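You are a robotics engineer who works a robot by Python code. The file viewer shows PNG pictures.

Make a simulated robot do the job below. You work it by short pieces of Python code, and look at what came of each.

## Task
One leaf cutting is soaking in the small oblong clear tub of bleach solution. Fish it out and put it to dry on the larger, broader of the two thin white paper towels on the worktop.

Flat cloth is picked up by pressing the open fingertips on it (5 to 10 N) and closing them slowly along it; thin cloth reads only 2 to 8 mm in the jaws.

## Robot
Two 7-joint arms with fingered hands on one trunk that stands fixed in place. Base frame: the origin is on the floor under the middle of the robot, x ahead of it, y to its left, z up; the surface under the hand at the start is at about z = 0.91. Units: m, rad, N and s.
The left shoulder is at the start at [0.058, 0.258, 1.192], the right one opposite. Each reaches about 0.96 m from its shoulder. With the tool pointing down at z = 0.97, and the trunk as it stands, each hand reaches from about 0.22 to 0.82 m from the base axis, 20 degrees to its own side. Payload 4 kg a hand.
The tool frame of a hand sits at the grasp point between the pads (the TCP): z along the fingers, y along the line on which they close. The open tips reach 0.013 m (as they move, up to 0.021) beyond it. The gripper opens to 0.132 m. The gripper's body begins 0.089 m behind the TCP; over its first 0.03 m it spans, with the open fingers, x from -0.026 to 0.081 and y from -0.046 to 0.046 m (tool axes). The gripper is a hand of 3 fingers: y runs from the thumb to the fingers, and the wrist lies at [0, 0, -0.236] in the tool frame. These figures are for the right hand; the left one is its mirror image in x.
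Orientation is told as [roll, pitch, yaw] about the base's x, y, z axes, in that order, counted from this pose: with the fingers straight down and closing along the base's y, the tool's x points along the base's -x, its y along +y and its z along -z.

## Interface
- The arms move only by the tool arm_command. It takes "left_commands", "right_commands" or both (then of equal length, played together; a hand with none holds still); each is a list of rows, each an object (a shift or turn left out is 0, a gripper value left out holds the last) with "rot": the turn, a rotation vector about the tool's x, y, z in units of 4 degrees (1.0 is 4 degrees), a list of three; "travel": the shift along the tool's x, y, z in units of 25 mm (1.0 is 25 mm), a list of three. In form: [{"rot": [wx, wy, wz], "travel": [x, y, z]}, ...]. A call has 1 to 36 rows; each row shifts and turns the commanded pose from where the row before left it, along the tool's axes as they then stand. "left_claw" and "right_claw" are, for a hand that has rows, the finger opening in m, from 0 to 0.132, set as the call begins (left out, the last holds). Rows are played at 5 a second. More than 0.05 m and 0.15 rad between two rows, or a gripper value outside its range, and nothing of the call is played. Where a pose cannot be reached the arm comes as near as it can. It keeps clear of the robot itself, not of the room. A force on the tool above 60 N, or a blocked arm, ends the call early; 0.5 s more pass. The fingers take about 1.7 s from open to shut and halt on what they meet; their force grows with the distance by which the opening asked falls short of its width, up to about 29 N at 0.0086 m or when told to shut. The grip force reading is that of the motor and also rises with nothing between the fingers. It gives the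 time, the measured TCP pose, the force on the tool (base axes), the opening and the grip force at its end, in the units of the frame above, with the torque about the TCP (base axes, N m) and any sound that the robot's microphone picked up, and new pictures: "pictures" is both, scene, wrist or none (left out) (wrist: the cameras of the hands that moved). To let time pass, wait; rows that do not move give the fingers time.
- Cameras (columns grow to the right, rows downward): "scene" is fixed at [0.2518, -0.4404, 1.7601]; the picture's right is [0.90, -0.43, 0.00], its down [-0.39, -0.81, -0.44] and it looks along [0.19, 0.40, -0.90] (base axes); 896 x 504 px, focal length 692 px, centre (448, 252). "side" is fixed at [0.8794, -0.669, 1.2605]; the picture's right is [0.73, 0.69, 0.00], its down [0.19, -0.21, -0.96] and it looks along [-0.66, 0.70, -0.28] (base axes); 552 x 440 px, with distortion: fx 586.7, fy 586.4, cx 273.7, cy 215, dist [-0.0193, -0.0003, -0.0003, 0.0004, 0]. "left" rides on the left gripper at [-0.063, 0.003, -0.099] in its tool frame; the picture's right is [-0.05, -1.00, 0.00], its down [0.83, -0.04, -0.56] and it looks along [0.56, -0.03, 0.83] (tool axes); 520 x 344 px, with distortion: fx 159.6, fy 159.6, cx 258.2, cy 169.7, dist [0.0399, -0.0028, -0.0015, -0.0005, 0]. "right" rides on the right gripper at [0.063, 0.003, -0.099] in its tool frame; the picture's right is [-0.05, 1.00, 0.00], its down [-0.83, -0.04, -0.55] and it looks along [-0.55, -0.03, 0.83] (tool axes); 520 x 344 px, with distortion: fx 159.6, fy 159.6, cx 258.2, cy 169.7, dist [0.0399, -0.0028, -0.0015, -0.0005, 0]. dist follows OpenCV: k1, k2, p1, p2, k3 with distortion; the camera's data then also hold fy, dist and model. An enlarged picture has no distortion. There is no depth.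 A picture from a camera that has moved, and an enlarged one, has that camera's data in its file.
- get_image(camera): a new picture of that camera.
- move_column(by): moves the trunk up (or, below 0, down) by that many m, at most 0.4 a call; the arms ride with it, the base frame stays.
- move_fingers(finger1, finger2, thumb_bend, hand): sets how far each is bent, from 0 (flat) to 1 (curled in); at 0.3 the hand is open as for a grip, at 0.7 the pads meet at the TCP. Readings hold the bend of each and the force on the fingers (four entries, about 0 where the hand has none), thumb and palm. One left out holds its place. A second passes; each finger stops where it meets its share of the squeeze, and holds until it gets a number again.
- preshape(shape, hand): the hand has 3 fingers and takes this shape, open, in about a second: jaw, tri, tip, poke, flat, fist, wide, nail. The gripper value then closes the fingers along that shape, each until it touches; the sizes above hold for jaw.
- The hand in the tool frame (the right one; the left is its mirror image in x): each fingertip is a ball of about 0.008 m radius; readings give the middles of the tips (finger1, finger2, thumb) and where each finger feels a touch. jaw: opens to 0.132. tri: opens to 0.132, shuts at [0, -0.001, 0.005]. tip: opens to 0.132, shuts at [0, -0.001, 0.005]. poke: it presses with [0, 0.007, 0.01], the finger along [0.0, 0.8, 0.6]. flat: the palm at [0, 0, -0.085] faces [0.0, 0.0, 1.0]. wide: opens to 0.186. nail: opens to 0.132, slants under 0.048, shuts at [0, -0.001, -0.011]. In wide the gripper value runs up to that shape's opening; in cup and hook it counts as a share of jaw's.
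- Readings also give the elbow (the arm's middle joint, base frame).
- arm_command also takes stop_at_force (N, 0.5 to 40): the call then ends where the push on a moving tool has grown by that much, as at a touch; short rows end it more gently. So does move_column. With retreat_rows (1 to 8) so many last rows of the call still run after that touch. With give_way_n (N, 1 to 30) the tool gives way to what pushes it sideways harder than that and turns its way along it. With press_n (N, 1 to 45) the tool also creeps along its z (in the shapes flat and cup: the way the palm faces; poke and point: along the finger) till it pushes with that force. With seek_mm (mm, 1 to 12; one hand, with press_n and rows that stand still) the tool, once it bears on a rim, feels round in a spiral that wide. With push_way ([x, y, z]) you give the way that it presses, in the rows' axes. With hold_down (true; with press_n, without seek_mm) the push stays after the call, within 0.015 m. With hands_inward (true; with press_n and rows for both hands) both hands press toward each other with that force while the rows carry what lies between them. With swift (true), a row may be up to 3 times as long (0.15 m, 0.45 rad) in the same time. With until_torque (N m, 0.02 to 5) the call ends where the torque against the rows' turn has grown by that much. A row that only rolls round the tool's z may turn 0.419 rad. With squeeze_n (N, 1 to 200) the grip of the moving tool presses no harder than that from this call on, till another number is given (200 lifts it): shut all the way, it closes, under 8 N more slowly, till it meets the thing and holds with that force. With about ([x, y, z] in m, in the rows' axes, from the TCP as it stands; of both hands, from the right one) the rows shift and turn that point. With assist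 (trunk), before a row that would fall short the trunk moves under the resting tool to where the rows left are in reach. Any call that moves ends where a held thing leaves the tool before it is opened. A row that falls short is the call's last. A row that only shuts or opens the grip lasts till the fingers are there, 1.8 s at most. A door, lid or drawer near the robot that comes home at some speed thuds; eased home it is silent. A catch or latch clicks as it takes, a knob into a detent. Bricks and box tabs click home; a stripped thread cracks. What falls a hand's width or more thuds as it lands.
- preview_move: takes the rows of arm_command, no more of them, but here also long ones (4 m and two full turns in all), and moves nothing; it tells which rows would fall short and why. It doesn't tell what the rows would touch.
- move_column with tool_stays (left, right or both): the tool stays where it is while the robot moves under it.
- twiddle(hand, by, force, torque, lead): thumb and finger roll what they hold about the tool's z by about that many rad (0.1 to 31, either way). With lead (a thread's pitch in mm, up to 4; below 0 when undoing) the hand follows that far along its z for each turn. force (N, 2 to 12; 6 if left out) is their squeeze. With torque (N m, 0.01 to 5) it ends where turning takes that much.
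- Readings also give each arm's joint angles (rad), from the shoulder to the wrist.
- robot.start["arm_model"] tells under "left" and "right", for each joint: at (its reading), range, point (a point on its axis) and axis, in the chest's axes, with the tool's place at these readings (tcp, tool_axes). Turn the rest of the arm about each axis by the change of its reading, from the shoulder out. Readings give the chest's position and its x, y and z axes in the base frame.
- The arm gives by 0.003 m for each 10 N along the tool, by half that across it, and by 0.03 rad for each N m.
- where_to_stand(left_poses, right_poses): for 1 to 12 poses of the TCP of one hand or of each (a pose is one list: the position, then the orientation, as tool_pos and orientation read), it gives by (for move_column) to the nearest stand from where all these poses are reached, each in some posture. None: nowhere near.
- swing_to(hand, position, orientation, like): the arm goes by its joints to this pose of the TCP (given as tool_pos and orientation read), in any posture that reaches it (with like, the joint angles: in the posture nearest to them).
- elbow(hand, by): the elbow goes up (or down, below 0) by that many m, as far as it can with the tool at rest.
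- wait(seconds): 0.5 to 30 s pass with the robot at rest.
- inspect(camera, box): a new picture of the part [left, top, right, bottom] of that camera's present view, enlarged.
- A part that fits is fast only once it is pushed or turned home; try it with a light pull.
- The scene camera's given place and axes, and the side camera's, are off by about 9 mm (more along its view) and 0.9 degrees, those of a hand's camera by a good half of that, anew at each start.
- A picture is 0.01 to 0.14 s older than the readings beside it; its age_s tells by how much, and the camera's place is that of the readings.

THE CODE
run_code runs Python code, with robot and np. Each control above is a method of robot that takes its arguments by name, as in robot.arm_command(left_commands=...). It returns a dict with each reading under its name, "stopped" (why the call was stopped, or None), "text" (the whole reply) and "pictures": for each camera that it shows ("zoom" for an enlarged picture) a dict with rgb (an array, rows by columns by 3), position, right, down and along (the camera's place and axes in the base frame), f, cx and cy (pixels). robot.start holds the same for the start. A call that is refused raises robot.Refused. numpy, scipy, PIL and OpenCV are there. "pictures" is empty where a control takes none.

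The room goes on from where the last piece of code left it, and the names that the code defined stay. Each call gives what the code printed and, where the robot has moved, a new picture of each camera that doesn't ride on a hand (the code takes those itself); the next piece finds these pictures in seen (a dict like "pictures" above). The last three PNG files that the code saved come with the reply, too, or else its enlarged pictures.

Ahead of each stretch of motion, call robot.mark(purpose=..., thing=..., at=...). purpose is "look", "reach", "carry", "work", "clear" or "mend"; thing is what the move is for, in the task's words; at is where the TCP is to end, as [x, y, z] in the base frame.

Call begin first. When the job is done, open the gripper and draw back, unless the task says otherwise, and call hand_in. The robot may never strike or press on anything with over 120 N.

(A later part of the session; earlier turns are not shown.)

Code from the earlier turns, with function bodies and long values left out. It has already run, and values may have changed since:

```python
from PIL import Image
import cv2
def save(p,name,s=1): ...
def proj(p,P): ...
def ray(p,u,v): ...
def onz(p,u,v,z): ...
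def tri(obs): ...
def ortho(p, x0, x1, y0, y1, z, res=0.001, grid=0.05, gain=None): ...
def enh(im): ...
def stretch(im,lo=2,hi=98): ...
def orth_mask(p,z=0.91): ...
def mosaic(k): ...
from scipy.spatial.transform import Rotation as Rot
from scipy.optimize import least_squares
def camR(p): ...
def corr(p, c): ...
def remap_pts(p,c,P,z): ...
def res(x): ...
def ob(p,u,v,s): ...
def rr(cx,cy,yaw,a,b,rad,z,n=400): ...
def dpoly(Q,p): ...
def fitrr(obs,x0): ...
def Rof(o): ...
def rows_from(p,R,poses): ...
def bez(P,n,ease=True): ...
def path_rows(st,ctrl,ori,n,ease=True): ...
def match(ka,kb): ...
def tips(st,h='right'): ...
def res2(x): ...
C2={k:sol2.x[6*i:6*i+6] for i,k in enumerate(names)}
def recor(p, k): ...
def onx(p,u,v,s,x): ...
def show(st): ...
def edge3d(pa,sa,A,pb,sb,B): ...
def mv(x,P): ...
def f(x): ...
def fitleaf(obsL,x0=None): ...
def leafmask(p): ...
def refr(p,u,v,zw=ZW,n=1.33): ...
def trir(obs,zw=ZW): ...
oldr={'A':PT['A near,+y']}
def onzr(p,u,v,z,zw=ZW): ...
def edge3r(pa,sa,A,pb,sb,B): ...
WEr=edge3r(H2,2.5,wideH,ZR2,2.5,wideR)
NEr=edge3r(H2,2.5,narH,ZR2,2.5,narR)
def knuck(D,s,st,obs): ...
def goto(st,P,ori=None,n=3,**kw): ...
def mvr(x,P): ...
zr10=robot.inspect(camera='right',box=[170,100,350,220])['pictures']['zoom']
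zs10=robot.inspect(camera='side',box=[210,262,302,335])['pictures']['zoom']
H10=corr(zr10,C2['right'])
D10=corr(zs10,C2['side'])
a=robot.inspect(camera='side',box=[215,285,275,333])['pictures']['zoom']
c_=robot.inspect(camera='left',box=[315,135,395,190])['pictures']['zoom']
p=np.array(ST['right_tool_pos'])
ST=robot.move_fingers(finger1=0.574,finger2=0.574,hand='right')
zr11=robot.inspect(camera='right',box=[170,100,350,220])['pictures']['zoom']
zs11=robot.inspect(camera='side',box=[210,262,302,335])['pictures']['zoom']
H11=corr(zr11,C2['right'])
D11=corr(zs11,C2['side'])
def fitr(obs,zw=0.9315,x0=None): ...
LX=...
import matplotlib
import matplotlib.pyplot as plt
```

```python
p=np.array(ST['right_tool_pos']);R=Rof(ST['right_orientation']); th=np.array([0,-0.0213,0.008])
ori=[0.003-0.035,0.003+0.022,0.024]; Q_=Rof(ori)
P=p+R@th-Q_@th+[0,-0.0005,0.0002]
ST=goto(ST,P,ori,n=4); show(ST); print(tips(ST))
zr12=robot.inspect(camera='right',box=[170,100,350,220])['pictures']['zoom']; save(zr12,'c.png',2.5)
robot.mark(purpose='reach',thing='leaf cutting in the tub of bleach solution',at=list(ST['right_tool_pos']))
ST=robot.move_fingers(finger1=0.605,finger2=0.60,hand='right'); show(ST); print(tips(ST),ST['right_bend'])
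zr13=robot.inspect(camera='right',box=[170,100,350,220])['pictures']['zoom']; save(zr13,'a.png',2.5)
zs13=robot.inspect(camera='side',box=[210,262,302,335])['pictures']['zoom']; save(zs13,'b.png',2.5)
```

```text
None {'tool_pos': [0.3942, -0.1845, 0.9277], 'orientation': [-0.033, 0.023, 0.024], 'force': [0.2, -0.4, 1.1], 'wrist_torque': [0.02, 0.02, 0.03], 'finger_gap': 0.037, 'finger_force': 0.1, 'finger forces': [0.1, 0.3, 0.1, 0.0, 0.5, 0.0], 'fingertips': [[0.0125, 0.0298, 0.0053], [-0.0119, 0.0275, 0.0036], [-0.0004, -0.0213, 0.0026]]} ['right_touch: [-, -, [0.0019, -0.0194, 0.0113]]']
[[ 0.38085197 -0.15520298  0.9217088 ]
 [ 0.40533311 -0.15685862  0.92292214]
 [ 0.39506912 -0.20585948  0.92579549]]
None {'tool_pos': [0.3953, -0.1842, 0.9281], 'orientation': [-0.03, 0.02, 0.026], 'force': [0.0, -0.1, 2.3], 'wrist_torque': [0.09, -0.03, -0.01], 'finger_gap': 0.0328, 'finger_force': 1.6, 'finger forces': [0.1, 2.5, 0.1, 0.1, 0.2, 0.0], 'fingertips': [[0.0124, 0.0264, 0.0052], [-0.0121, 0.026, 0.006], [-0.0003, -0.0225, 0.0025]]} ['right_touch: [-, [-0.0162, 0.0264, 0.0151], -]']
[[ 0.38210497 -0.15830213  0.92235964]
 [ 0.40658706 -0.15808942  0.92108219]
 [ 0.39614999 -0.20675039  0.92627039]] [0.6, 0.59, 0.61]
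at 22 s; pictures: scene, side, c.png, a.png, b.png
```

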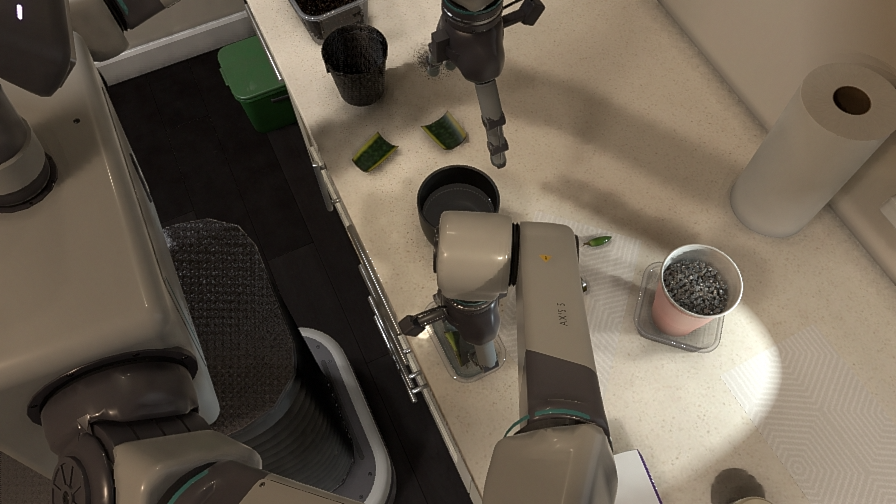

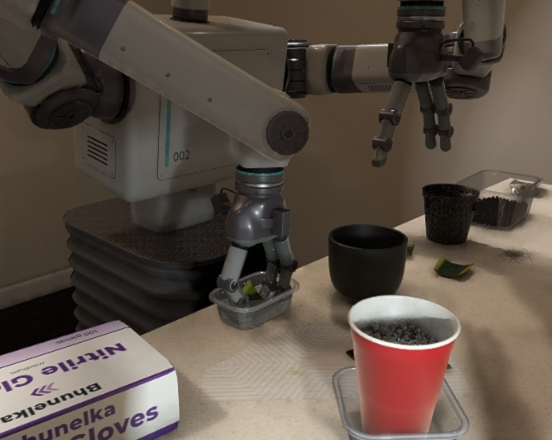

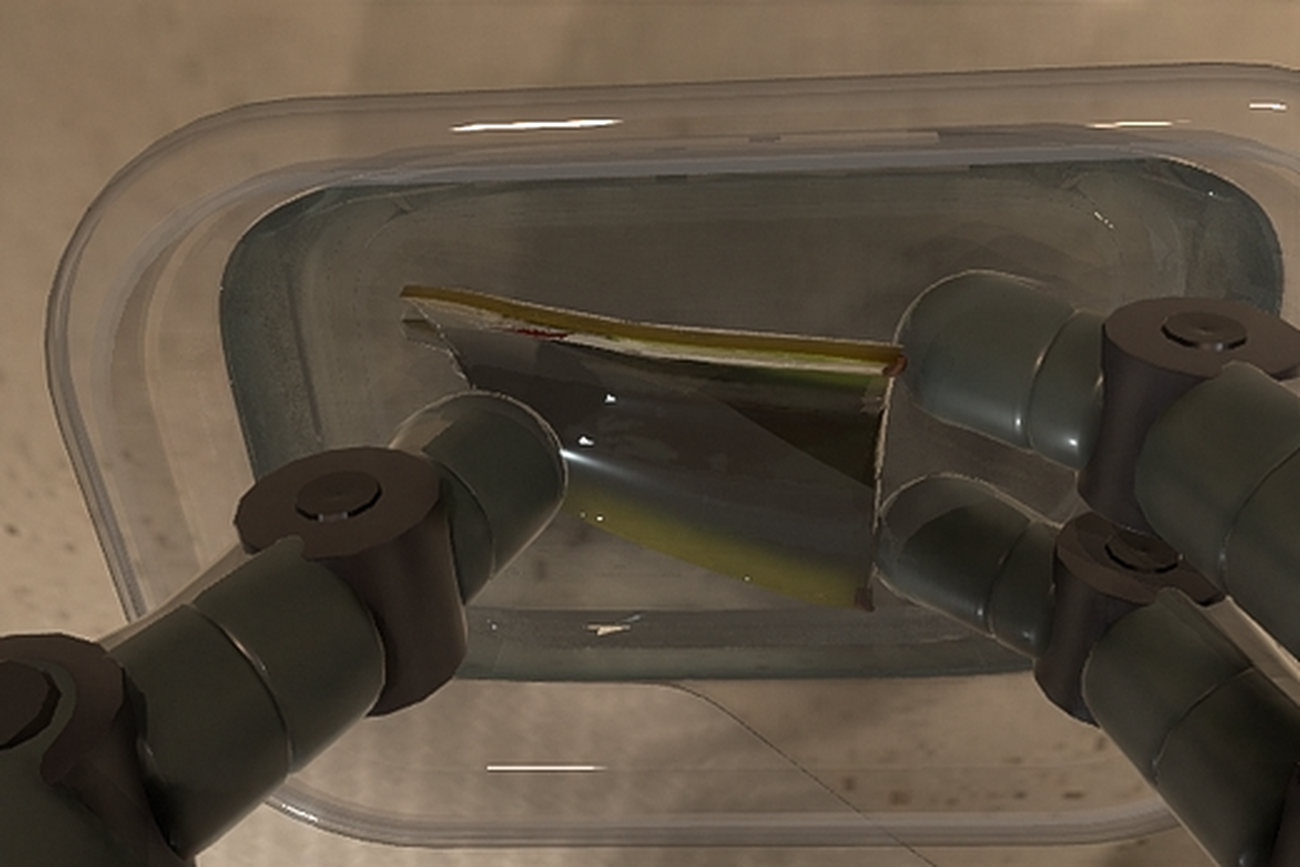

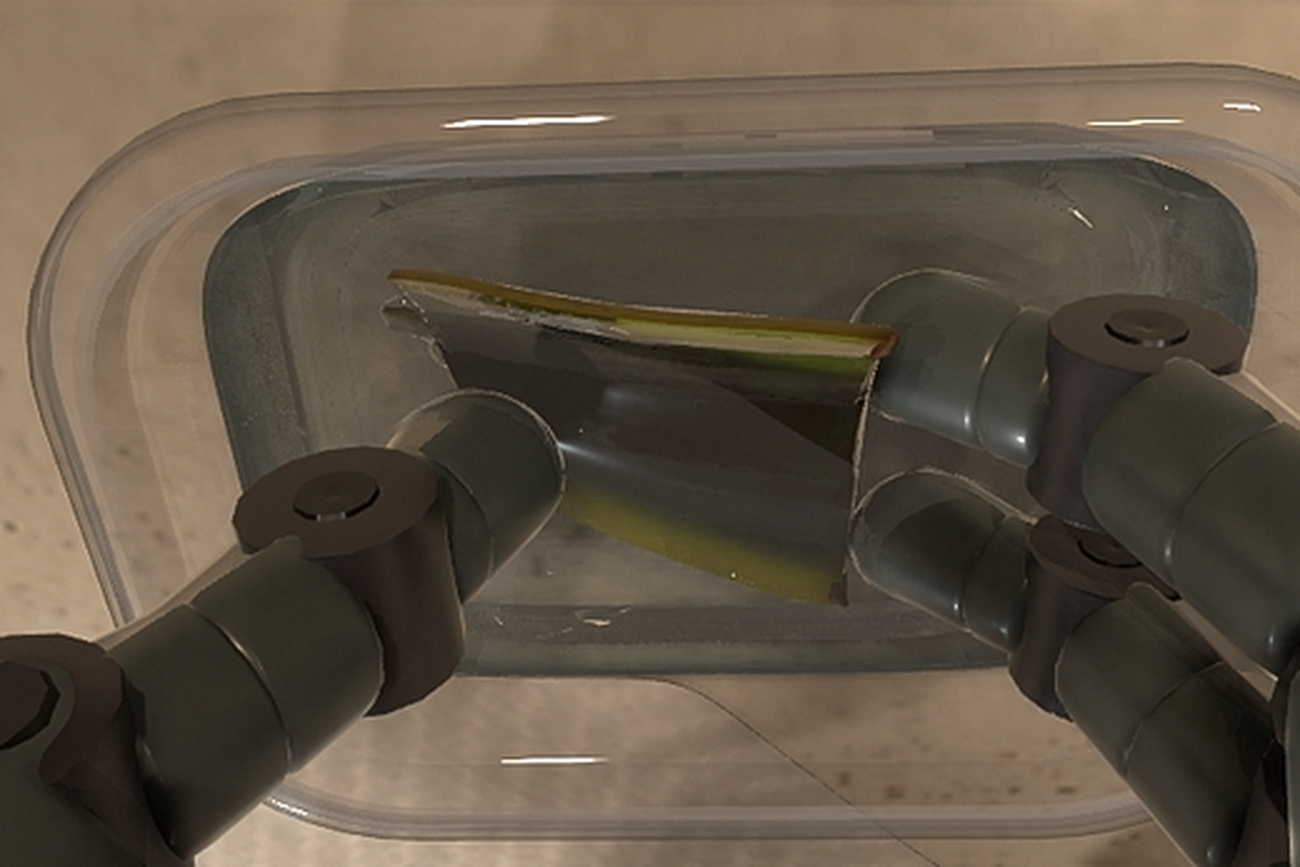

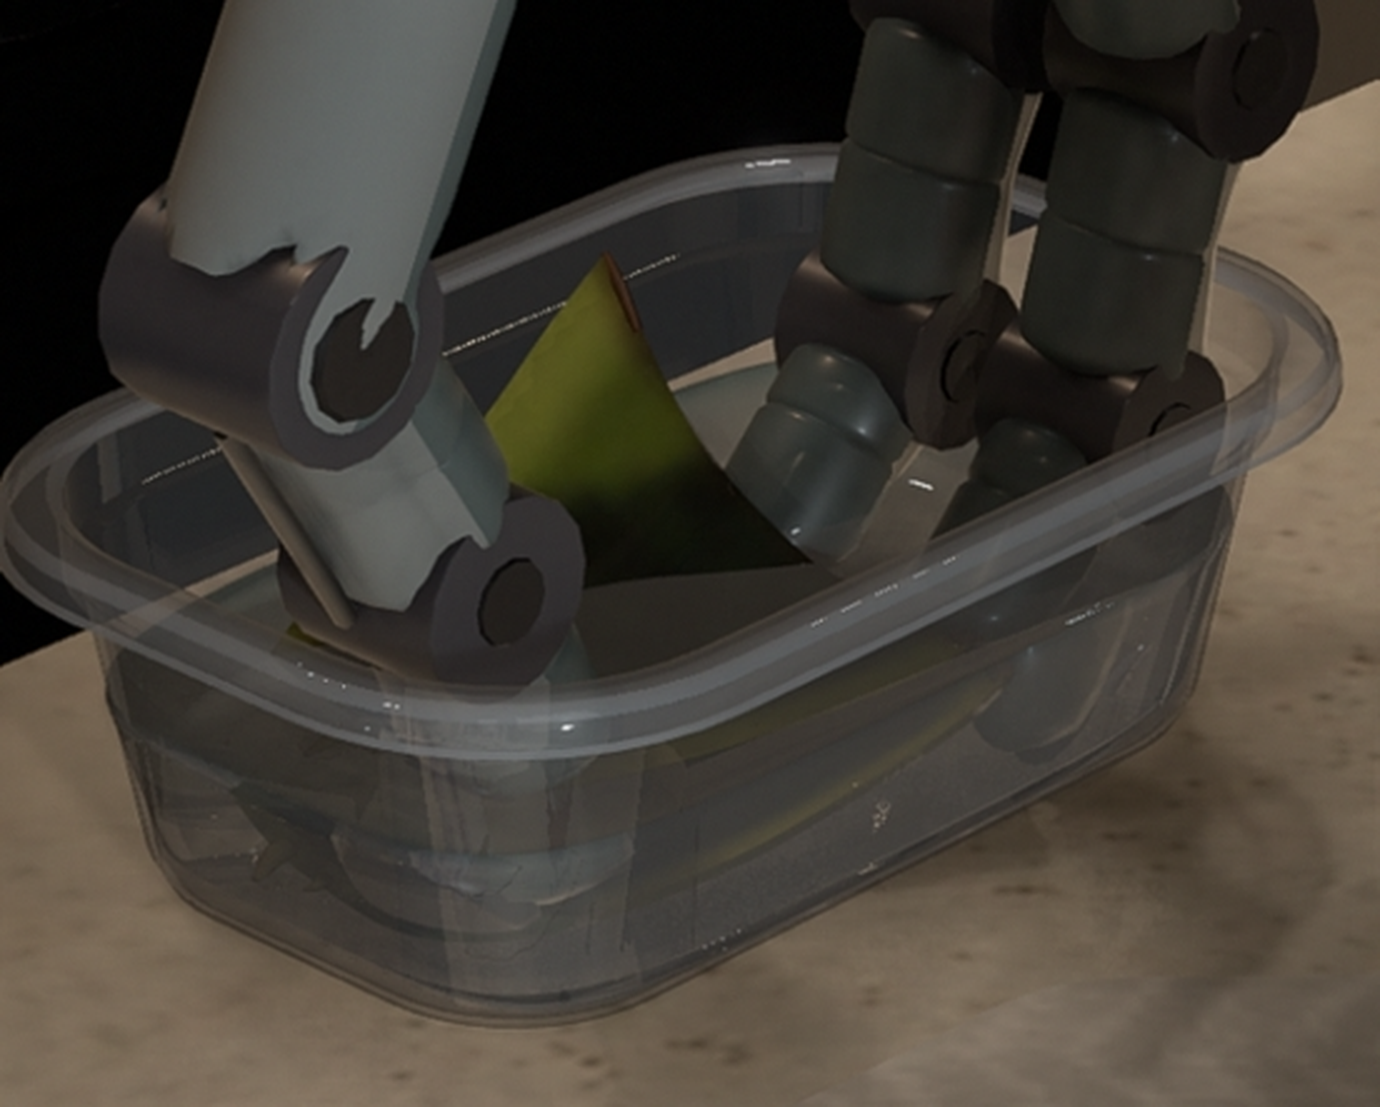

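```python
H13=corr(zr13,C2['right']); D13=corr(zs13,C2['side'])
LX=fitr([('A',H13,899,337,2.5),('A',D13,606,252,2.5),('D',H13,388,276,2.5),('r',H13,383,317,2.5),('B',H13,848,604,2.5)],x0=np.array([0.3,0.3,0,0,-0.008,0.008]))
print(np.round(mvr(LX,WEr),4));print(np.round(mvr(LX,NEr),4))
def plot(LX,st,name='c.png'):
    im=np.full((700,1500,3),255,np.uint8); TPn=tips(st); W_,N_=mvr(LX,WEr),mvr(LX,NEr); s=9000
    for f in (lambda P:(int(50+(P[0]-0.36)*s),int(650-(P[2]-0.905)*s)), lambda P:(int(700+(P[1]+0.225)*s),int(650-(P[2]-0.905)*s))):
        for E,c in ((W_,(0,140,0)),(N_,(0,0,255))):
            cv2.polylines(im,[np.array([f(P) for P in E],np.int32)],False,c,2)
        for a_,b_ in ((0,0),(3,2),(6,4)): cv2.line(im,f(W_[a_]),f(N_[b_]),(150,150,150),1)
        for P,rad,c in zip(TPn,(.008,.008,.0085),((0,140,0),(200,140,0),(0,0,255))): cv2.circle(im,f(P),int(rad*s),c,1); cv2.circle(im,f(P),3,c,-1)
    cv2.line(im,(0,int(650-0.007*s)),(1500,int(650-0.007*s)),(0,0,0),1)
    Image.fromarray(im).save(name)
plot(LX,ST)
a=robot.inspect(camera='side',box=[215,280,285,333])['pictures']['zoom']; a['rgb']=np.clip((a['rgb']/255.)**0.8*1.7*255,0,255); save(a,'a.png',2.5)
c_=robot.inspect(camera='right',box=[200,120,320,200])['pictures']['zoom']; c_['rgb']=np.clip((c_['rgb']/255.)**0.8*1.5*255,0,255); save(c_,'b.png',2.5)
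```

```text
[15.6 19.4  1.3] [-2.1 -8.5  8.1] [ 0.   0.1  0.2  0.1 -0.1 -0.6  0.1  0.4  0.   0.   0.5  0.6  0. ]
[[ 0.3682 -0.1682  0.9524]
 [ 0.3734 -0.1675  0.9431]
 [ 0.38   -0.1668  0.9352]
 [ 0.3885 -0.1668  0.9304]
 [ 0.3976 -0.1668  0.9273]
 [ 0.4063 -0.1671  0.9267]
 [ 0.4123 -0.1663  0.927 ]]
[[ 0.3721 -0.2124  0.9296]
 [ 0.3784 -0.211   0.9248]
 [ 0.3852 -0.2095  0.9216]
 [ 0.3925 -0.2079  0.9192]
 [ 0.3997 -0.2067  0.9185]]
at 22 s; pictures: c.png, a.png, b.png
```

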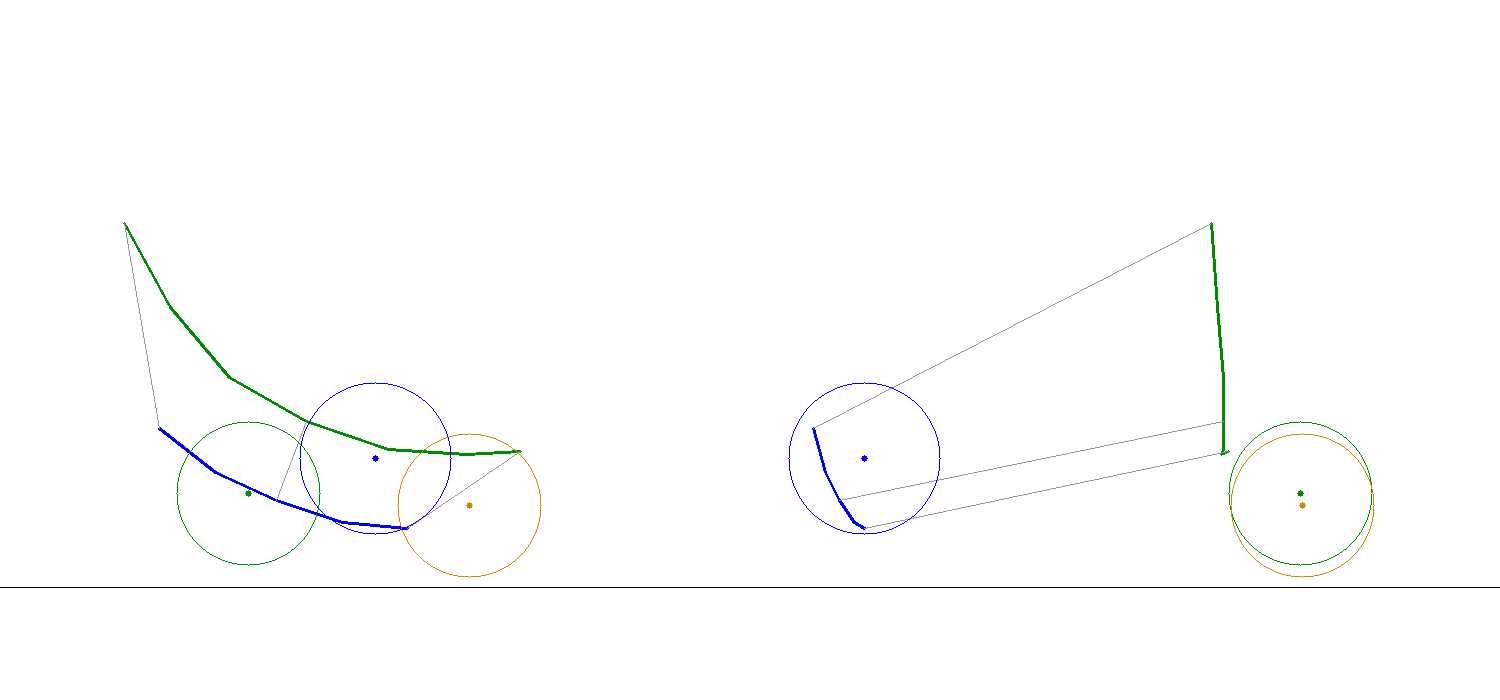

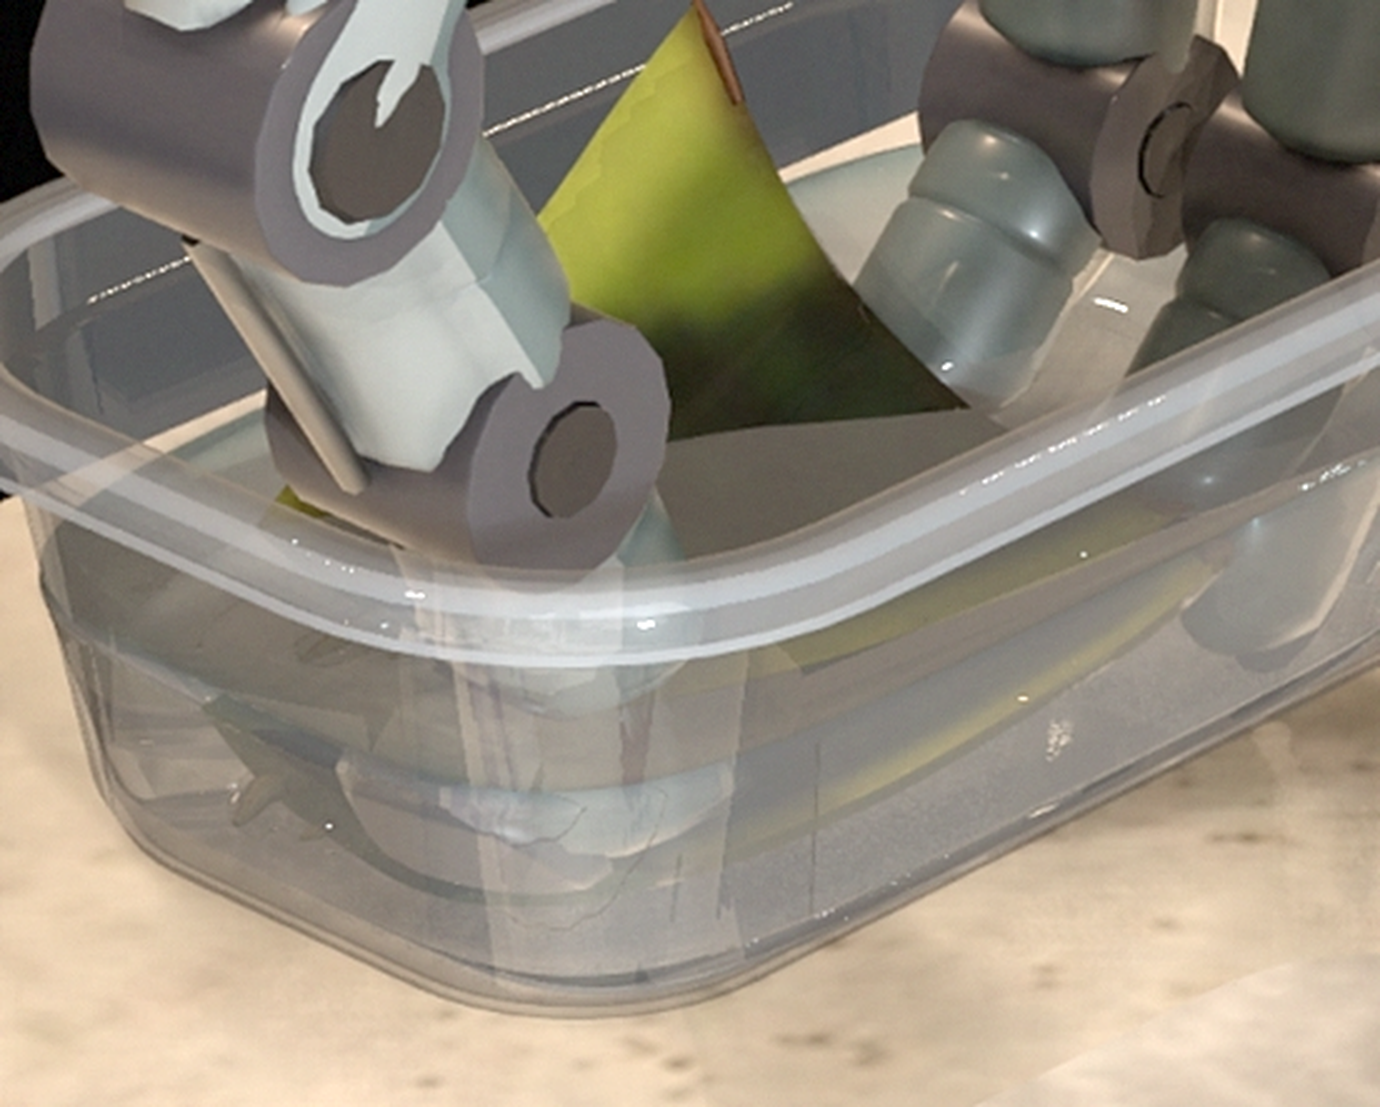

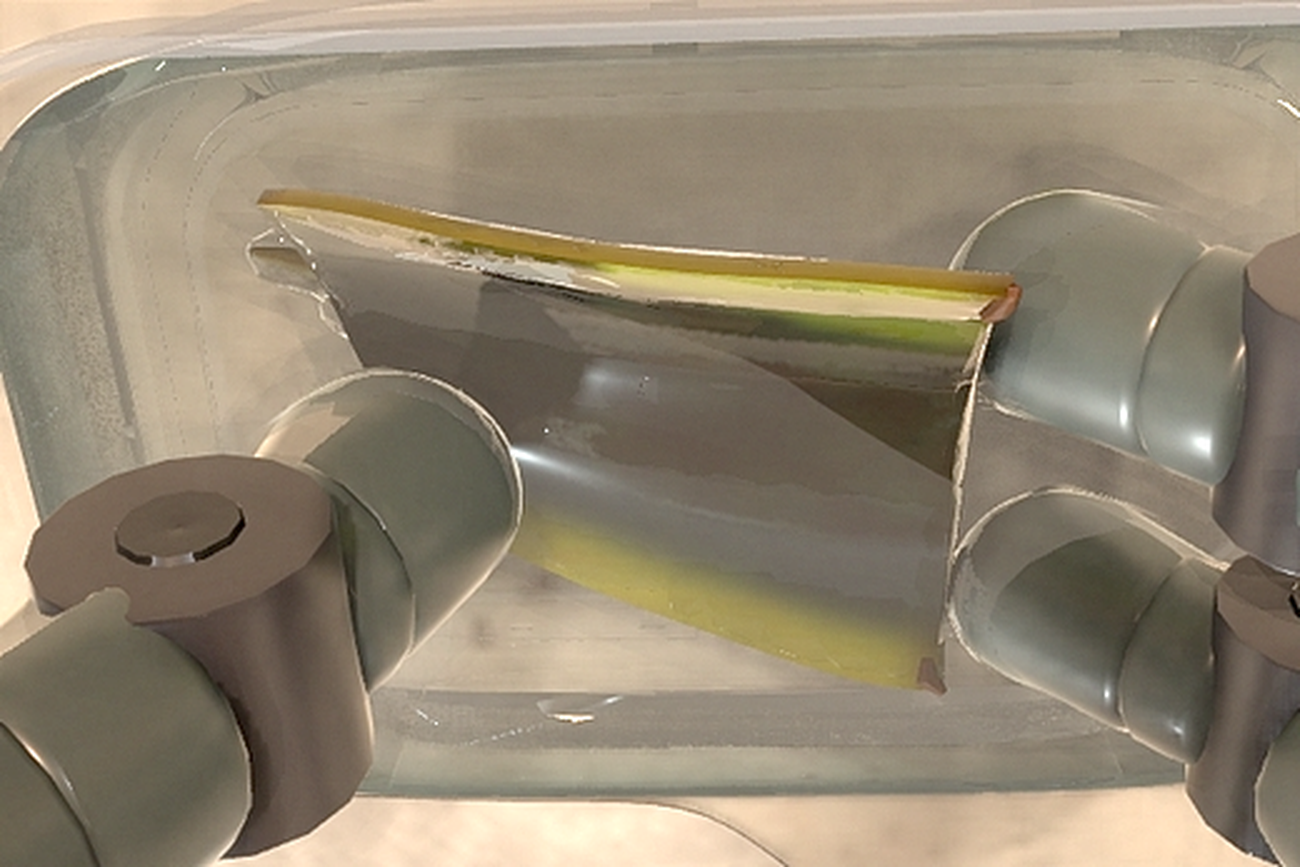

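```python
robot.mark(purpose='mend',thing='leaf cutting: bring the two fingers level with its raised cut end',at=[0.396,-0.187,0.931])
ST=robot.move_fingers(finger1=0.578,finger2=0.578,hand='right'); show(ST); print(tips(ST))
p=np.array(ST['right_tool_pos']);R=Rof(ST['right_orientation']); th=np.array([0.001,-0.0215,0.011])
ori=[0.095,0.11,0.026]; Q_=Rof(ori); w=Rot.from_matrix(R.T@Q_).as_rotvec()
poses=[]
for u in (0.12,0.35,0.62,0.87,1.0):
    Ru=R@Rot.from_rotvec(w*u).as_matrix(); poses.append((p+R@th-Ru@th,Ru))
print(poses[-1][0]+np.array(ST['right_fingertips'])@Q_.T)
ST=robot.arm_command(right_commands=rows_from(p,R,poses),press_n=1.5); show(ST); print(tips(ST),ST['right_bend'])
zr14=robot.inspect(camera='right',box=[170,100,350,220])['pictures']['zoom']; save(zr14,'a.png',2.5)
zs14=robot.inspect(camera='side',box=[210,262,302,335])['pictures']['zoom']; save(zs14,'b.png',2.5)
```

```text
None {'tool_pos': [0.3942, -0.1847, 0.9293], 'orientation': [-0.03, 0.02, 0.026], 'force': [-0.6, -0.4, 3.2], 'wrist_torque': [0.06, -0.01, -0.05], 'finger_gap': 0.037, 'finger_force': 1.1, 'finger forces': [0.1, 2.3, 0.0, 0.0, 0.1, 0.0], 'fingertips': [[0.0113, 0.0291, 0.0058], [-0.0117, 0.0283, 0.0052], [-0.0003, -0.0225, 0.0025]]} ['right_touch: [-, [-0.0166, 0.0283, 0.0139], -]']
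[[ 0.38202108 -0.15609402  0.92285706]
 [ 0.40504149 -0.15627726  0.92302069]
 [ 0.39504999 -0.20725039  0.92747039]]
[[ 0.38312471 -0.15692023  0.93001867]
 [ 0.40605738 -0.15717744  0.92801202]
 [ 0.39581761 -0.20828797  0.92714546]]
None {'tool_pos': [0.3948, -0.1852, 0.9295], 'orientation': [0.094, 0.115, 0.022], 'force': [-0.3, 0.0, 2.1], 'wrist_torque': [-0.06, -0.03, -0.01], 'finger_gap': 0.037, 'finger_force': 0.8, 'finger forces': [0.1, 0.0, 0.0, 0.0, 2.1, 0.1], 'fingertips': [[0.0113, 0.0291, 0.0058], [-0.0118, 0.0281, 0.0059], [-0.001, -0.0219, 0.0028]]} ['right_touch: [-, -, [-0.0006, -0.0471, -0.0215]]']
[[ 0.38257897 -0.15594583  0.92777372]
 [ 0.40552034 -0.15642748  0.92493093]
 [ 0.3957114  -0.20672566  0.92457404]] [0.57, 0.58, 0.61]
at 25 s; pictures: scene, side, a.png, b.png
```

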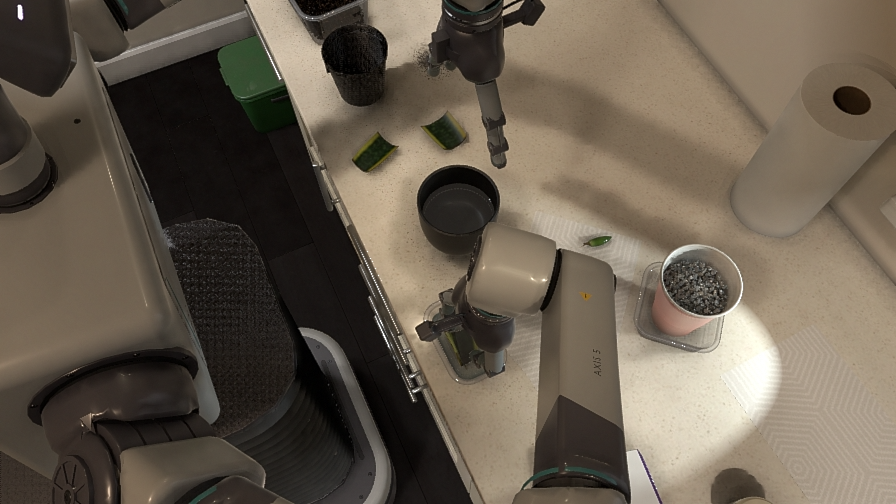

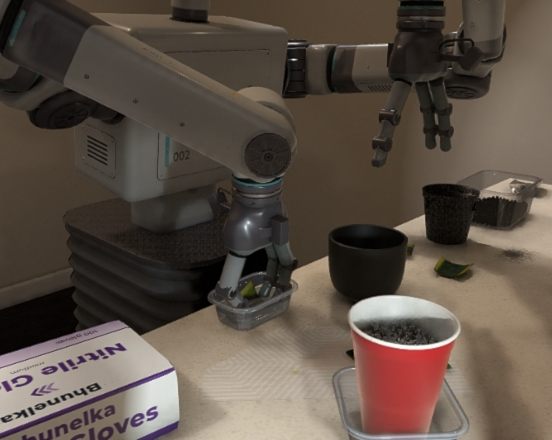

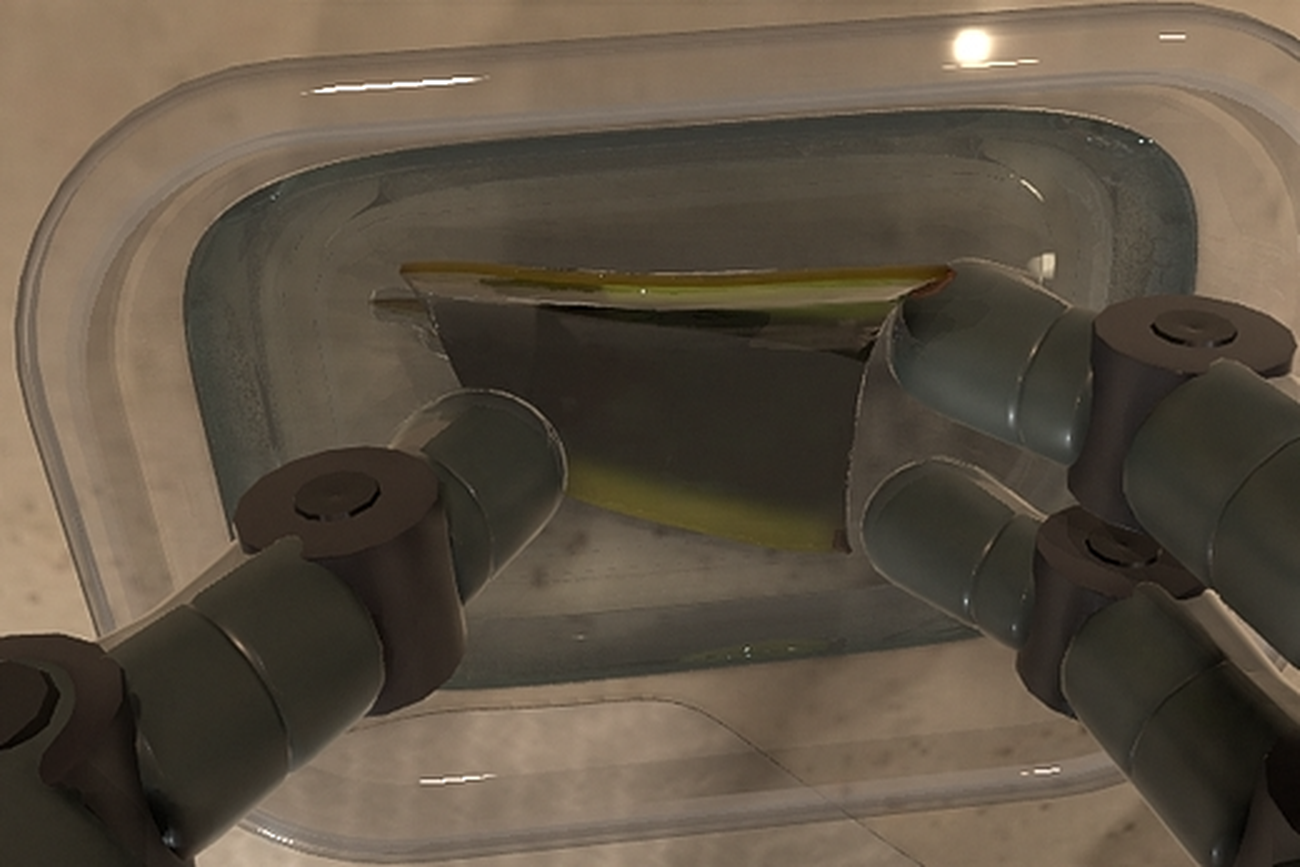

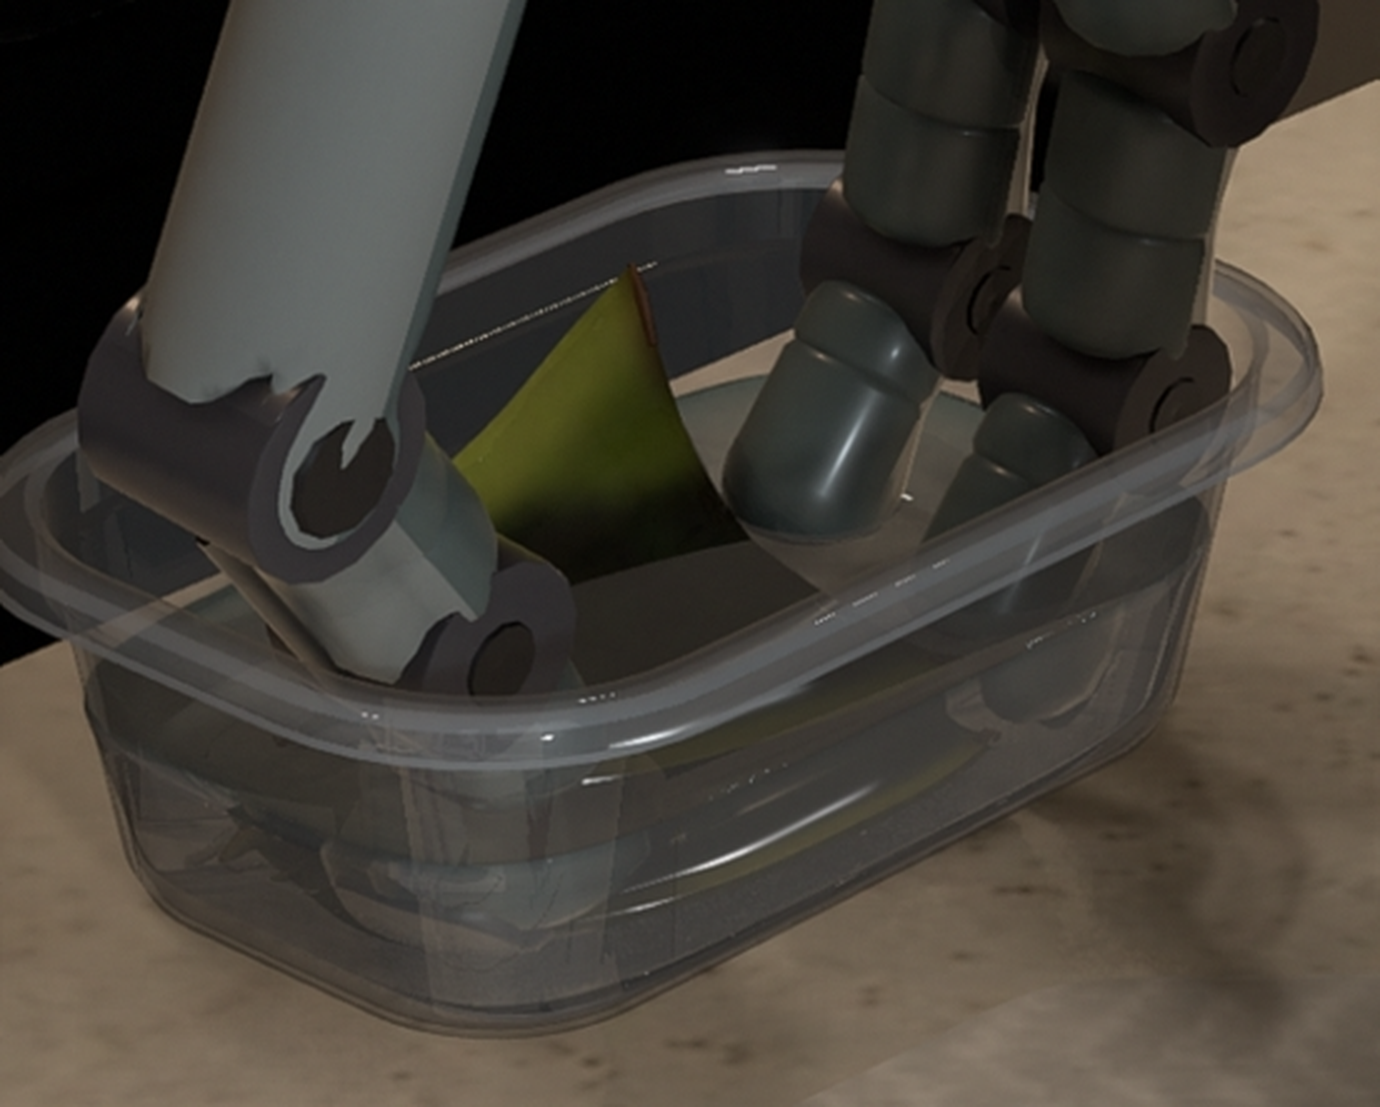

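```python
H14=corr(zr14,C2['right']); D14=corr(zs14,C2['side'])
LX=fitr([('A',H14,952,268,2.5),('A',D14,633,263,2.5),('D',H14,401,267,2.5),('r',H14,372,303,2.5),('B',H14,850,553,2.5)],x0=LX)
print(np.round(mvr(LX,WEr),4));print(np.round(mvr(LX,NEr),4)); plot(LX,ST)
a=robot.inspect(camera='side',box=[210,280,280,333])['pictures']['zoom']; a['rgb']=np.clip((a['rgb']/255.)**0.8*1.7*255,0,255); save(a,'a.png',2.5)
c_=robot.inspect(camera='right',box=[200,120,320,200])['pictures']['zoom']; c_['rgb']=np.clip((c_['rgb']/255.)**0.8*1.5*255,0,255); save(c_,'b.png',2.5)
```

```text
[10.8 25.1  0.6] [-2.9 -7.6  6.5] [-0.1  0.2  0.2  0.1  0.3 -0.6 -0.3  0.4  0.1 -0.   0.3  0.7  0. ]
[[ 0.3692 -0.1659  0.9509]
 [ 0.3733 -0.1659  0.9411]
 [ 0.3791 -0.1659  0.9326]
 [ 0.3871 -0.1662  0.9269]
 [ 0.3959 -0.1663  0.923 ]
 [ 0.4045 -0.1665  0.9215]
 [ 0.4105 -0.1656  0.9212]]
[[ 0.3717 -0.2118  0.9316]
 [ 0.3775 -0.2108  0.926 ]
 [ 0.3839 -0.2094  0.9221]
 [ 0.3909 -0.2079  0.9189]
 [ 0.3979 -0.2067  0.9173]]
at 25 s; pictures: c.png, a.png, b.png
```

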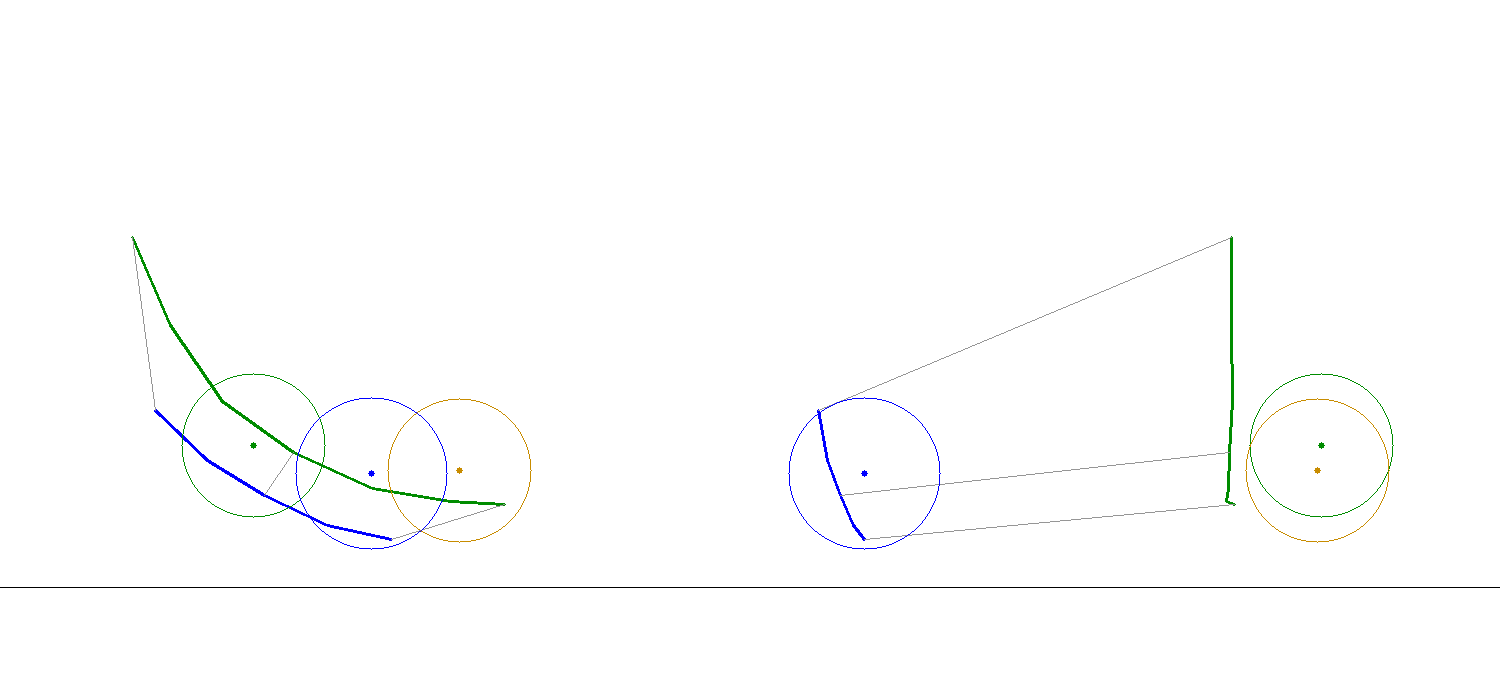

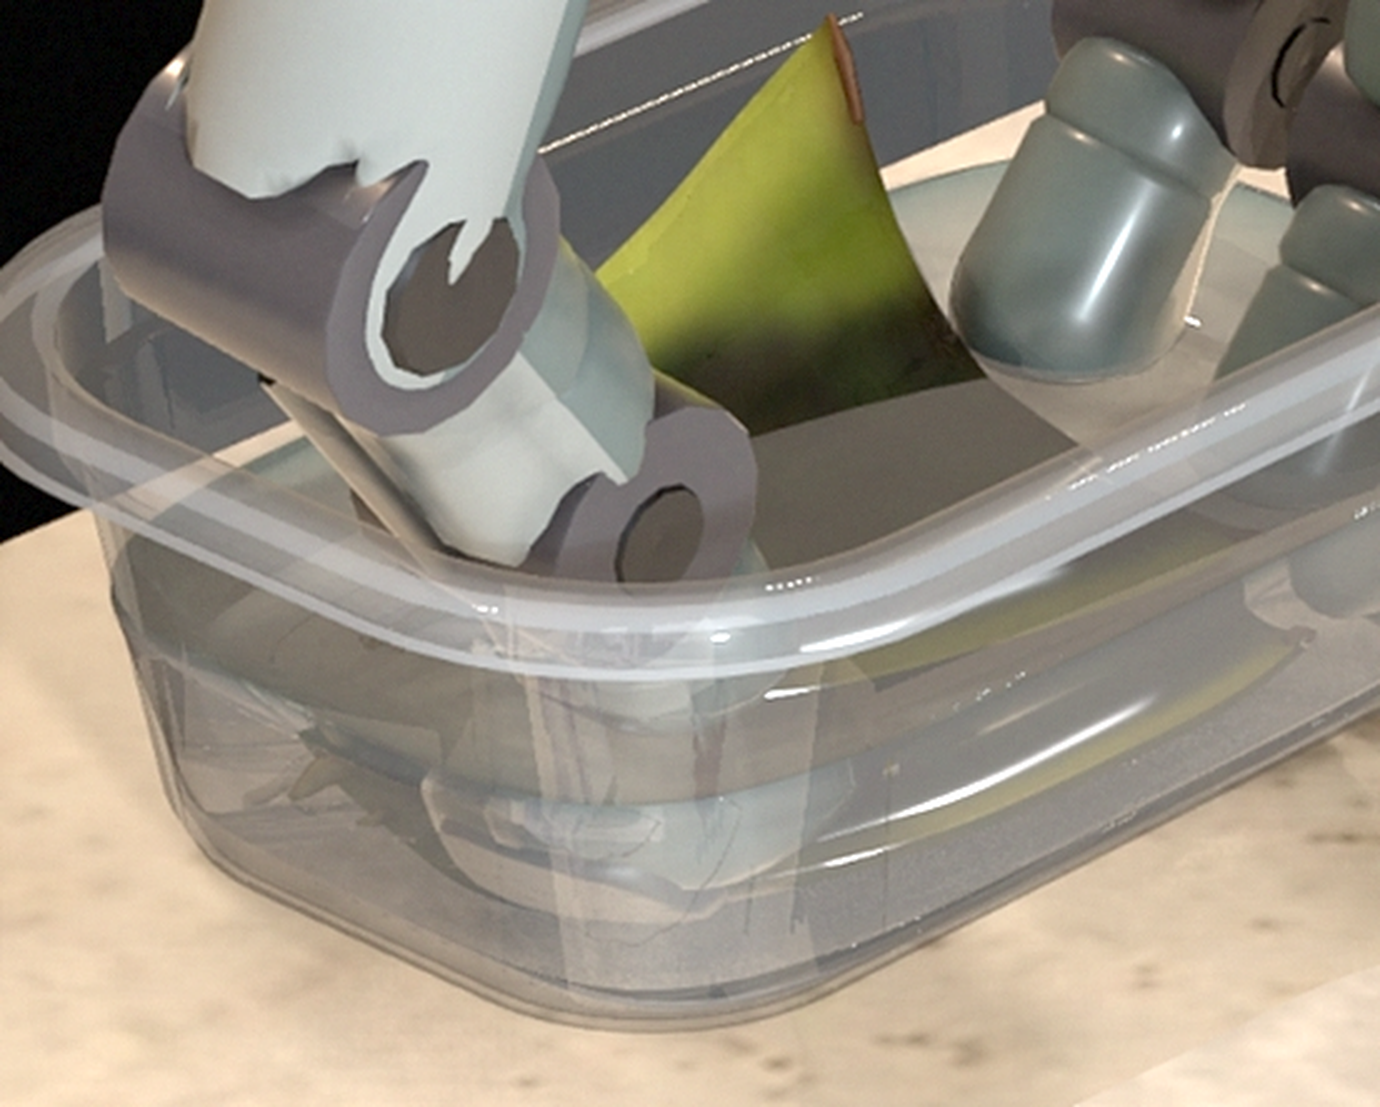

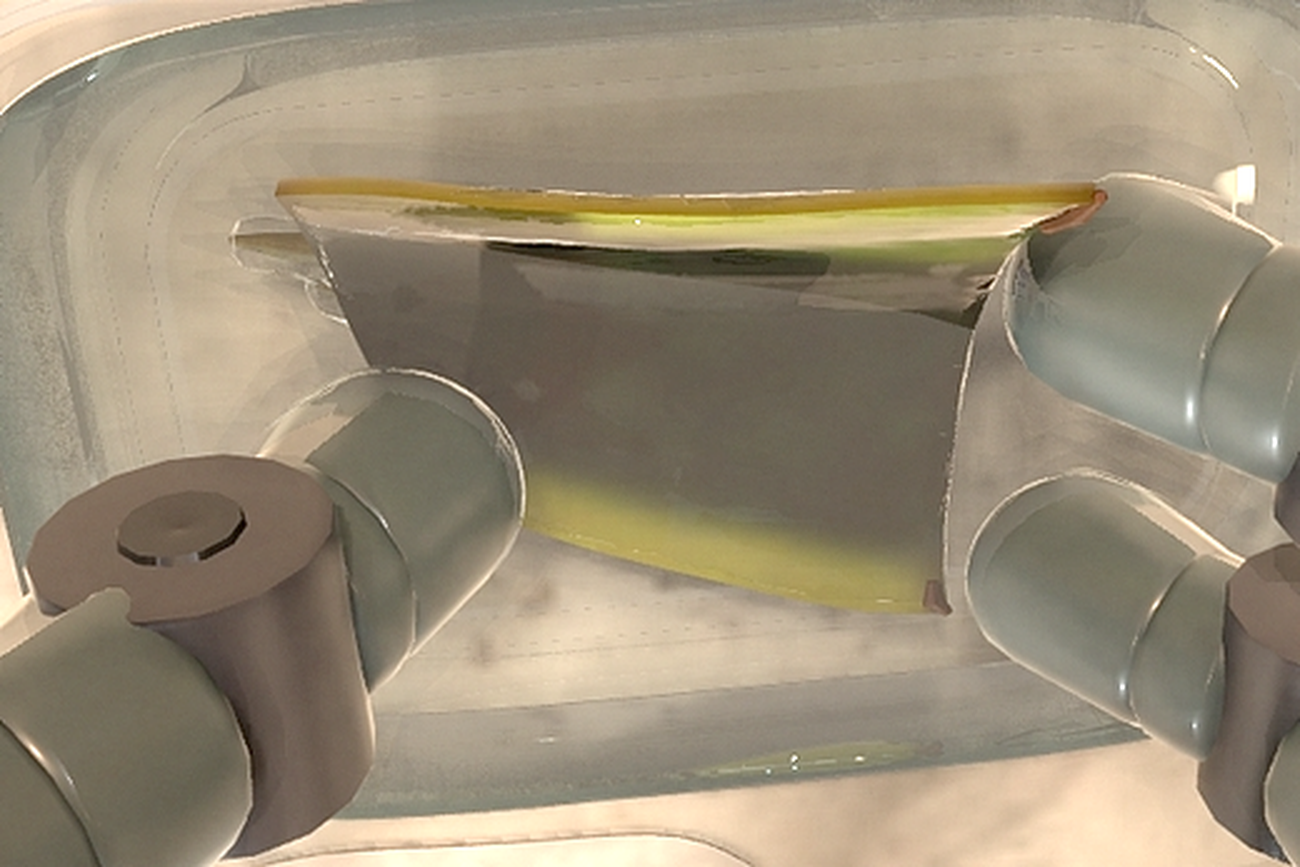

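```python
robot.mark(purpose='reach',thing='leaf cutting in the tub of bleach solution',at=list(ST['right_tool_pos']))
ST=robot.move_fingers(finger1=0.62,finger2=0.62,hand='right'); show(ST); print(tips(ST),ST['right_bend'])
zr15=robot.inspect(camera='right',box=[170,100,350,220])['pictures']['zoom']; save(zr15,'a.png',2.5)
zs15=robot.inspect(camera='side',box=[210,262,302,335])['pictures']['zoom']; save(zs15,'b.png',2.5)
```

```text
None {'tool_pos': [0.3948, -0.185, 0.9297], 'orientation': [0.094, 0.113, 0.022], 'force': [0.5, 0.3, 1.8], 'wrist_torque': [-0.05, -0.01, -0.02], 'finger_gap': 0.033, 'finger_force': 2.4, 'finger forces': [1.5, 0.7, 0.0, 0.0, 2.5, 0.0], 'fingertips': [[0.0118, 0.0243, 0.0064], [-0.0118, 0.0212, 0.0055], [-0.0005, -0.0219, 0.0048]]} ['right_touch: [[0.0122, 0.0183, 0.0064], [-0.0117, 0.0173, 0.0111], [0.002, -0.0232, 0.0132]]']
[[ 0.3820715  -0.16048063  0.92696575]
 [ 0.40565328 -0.16313331  0.92490582]
 [ 0.39499596 -0.20635364  0.92285283]] [0.6, 0.62, 0.61]
at 26 s; pictures: scene, side, a.png, b.png
```

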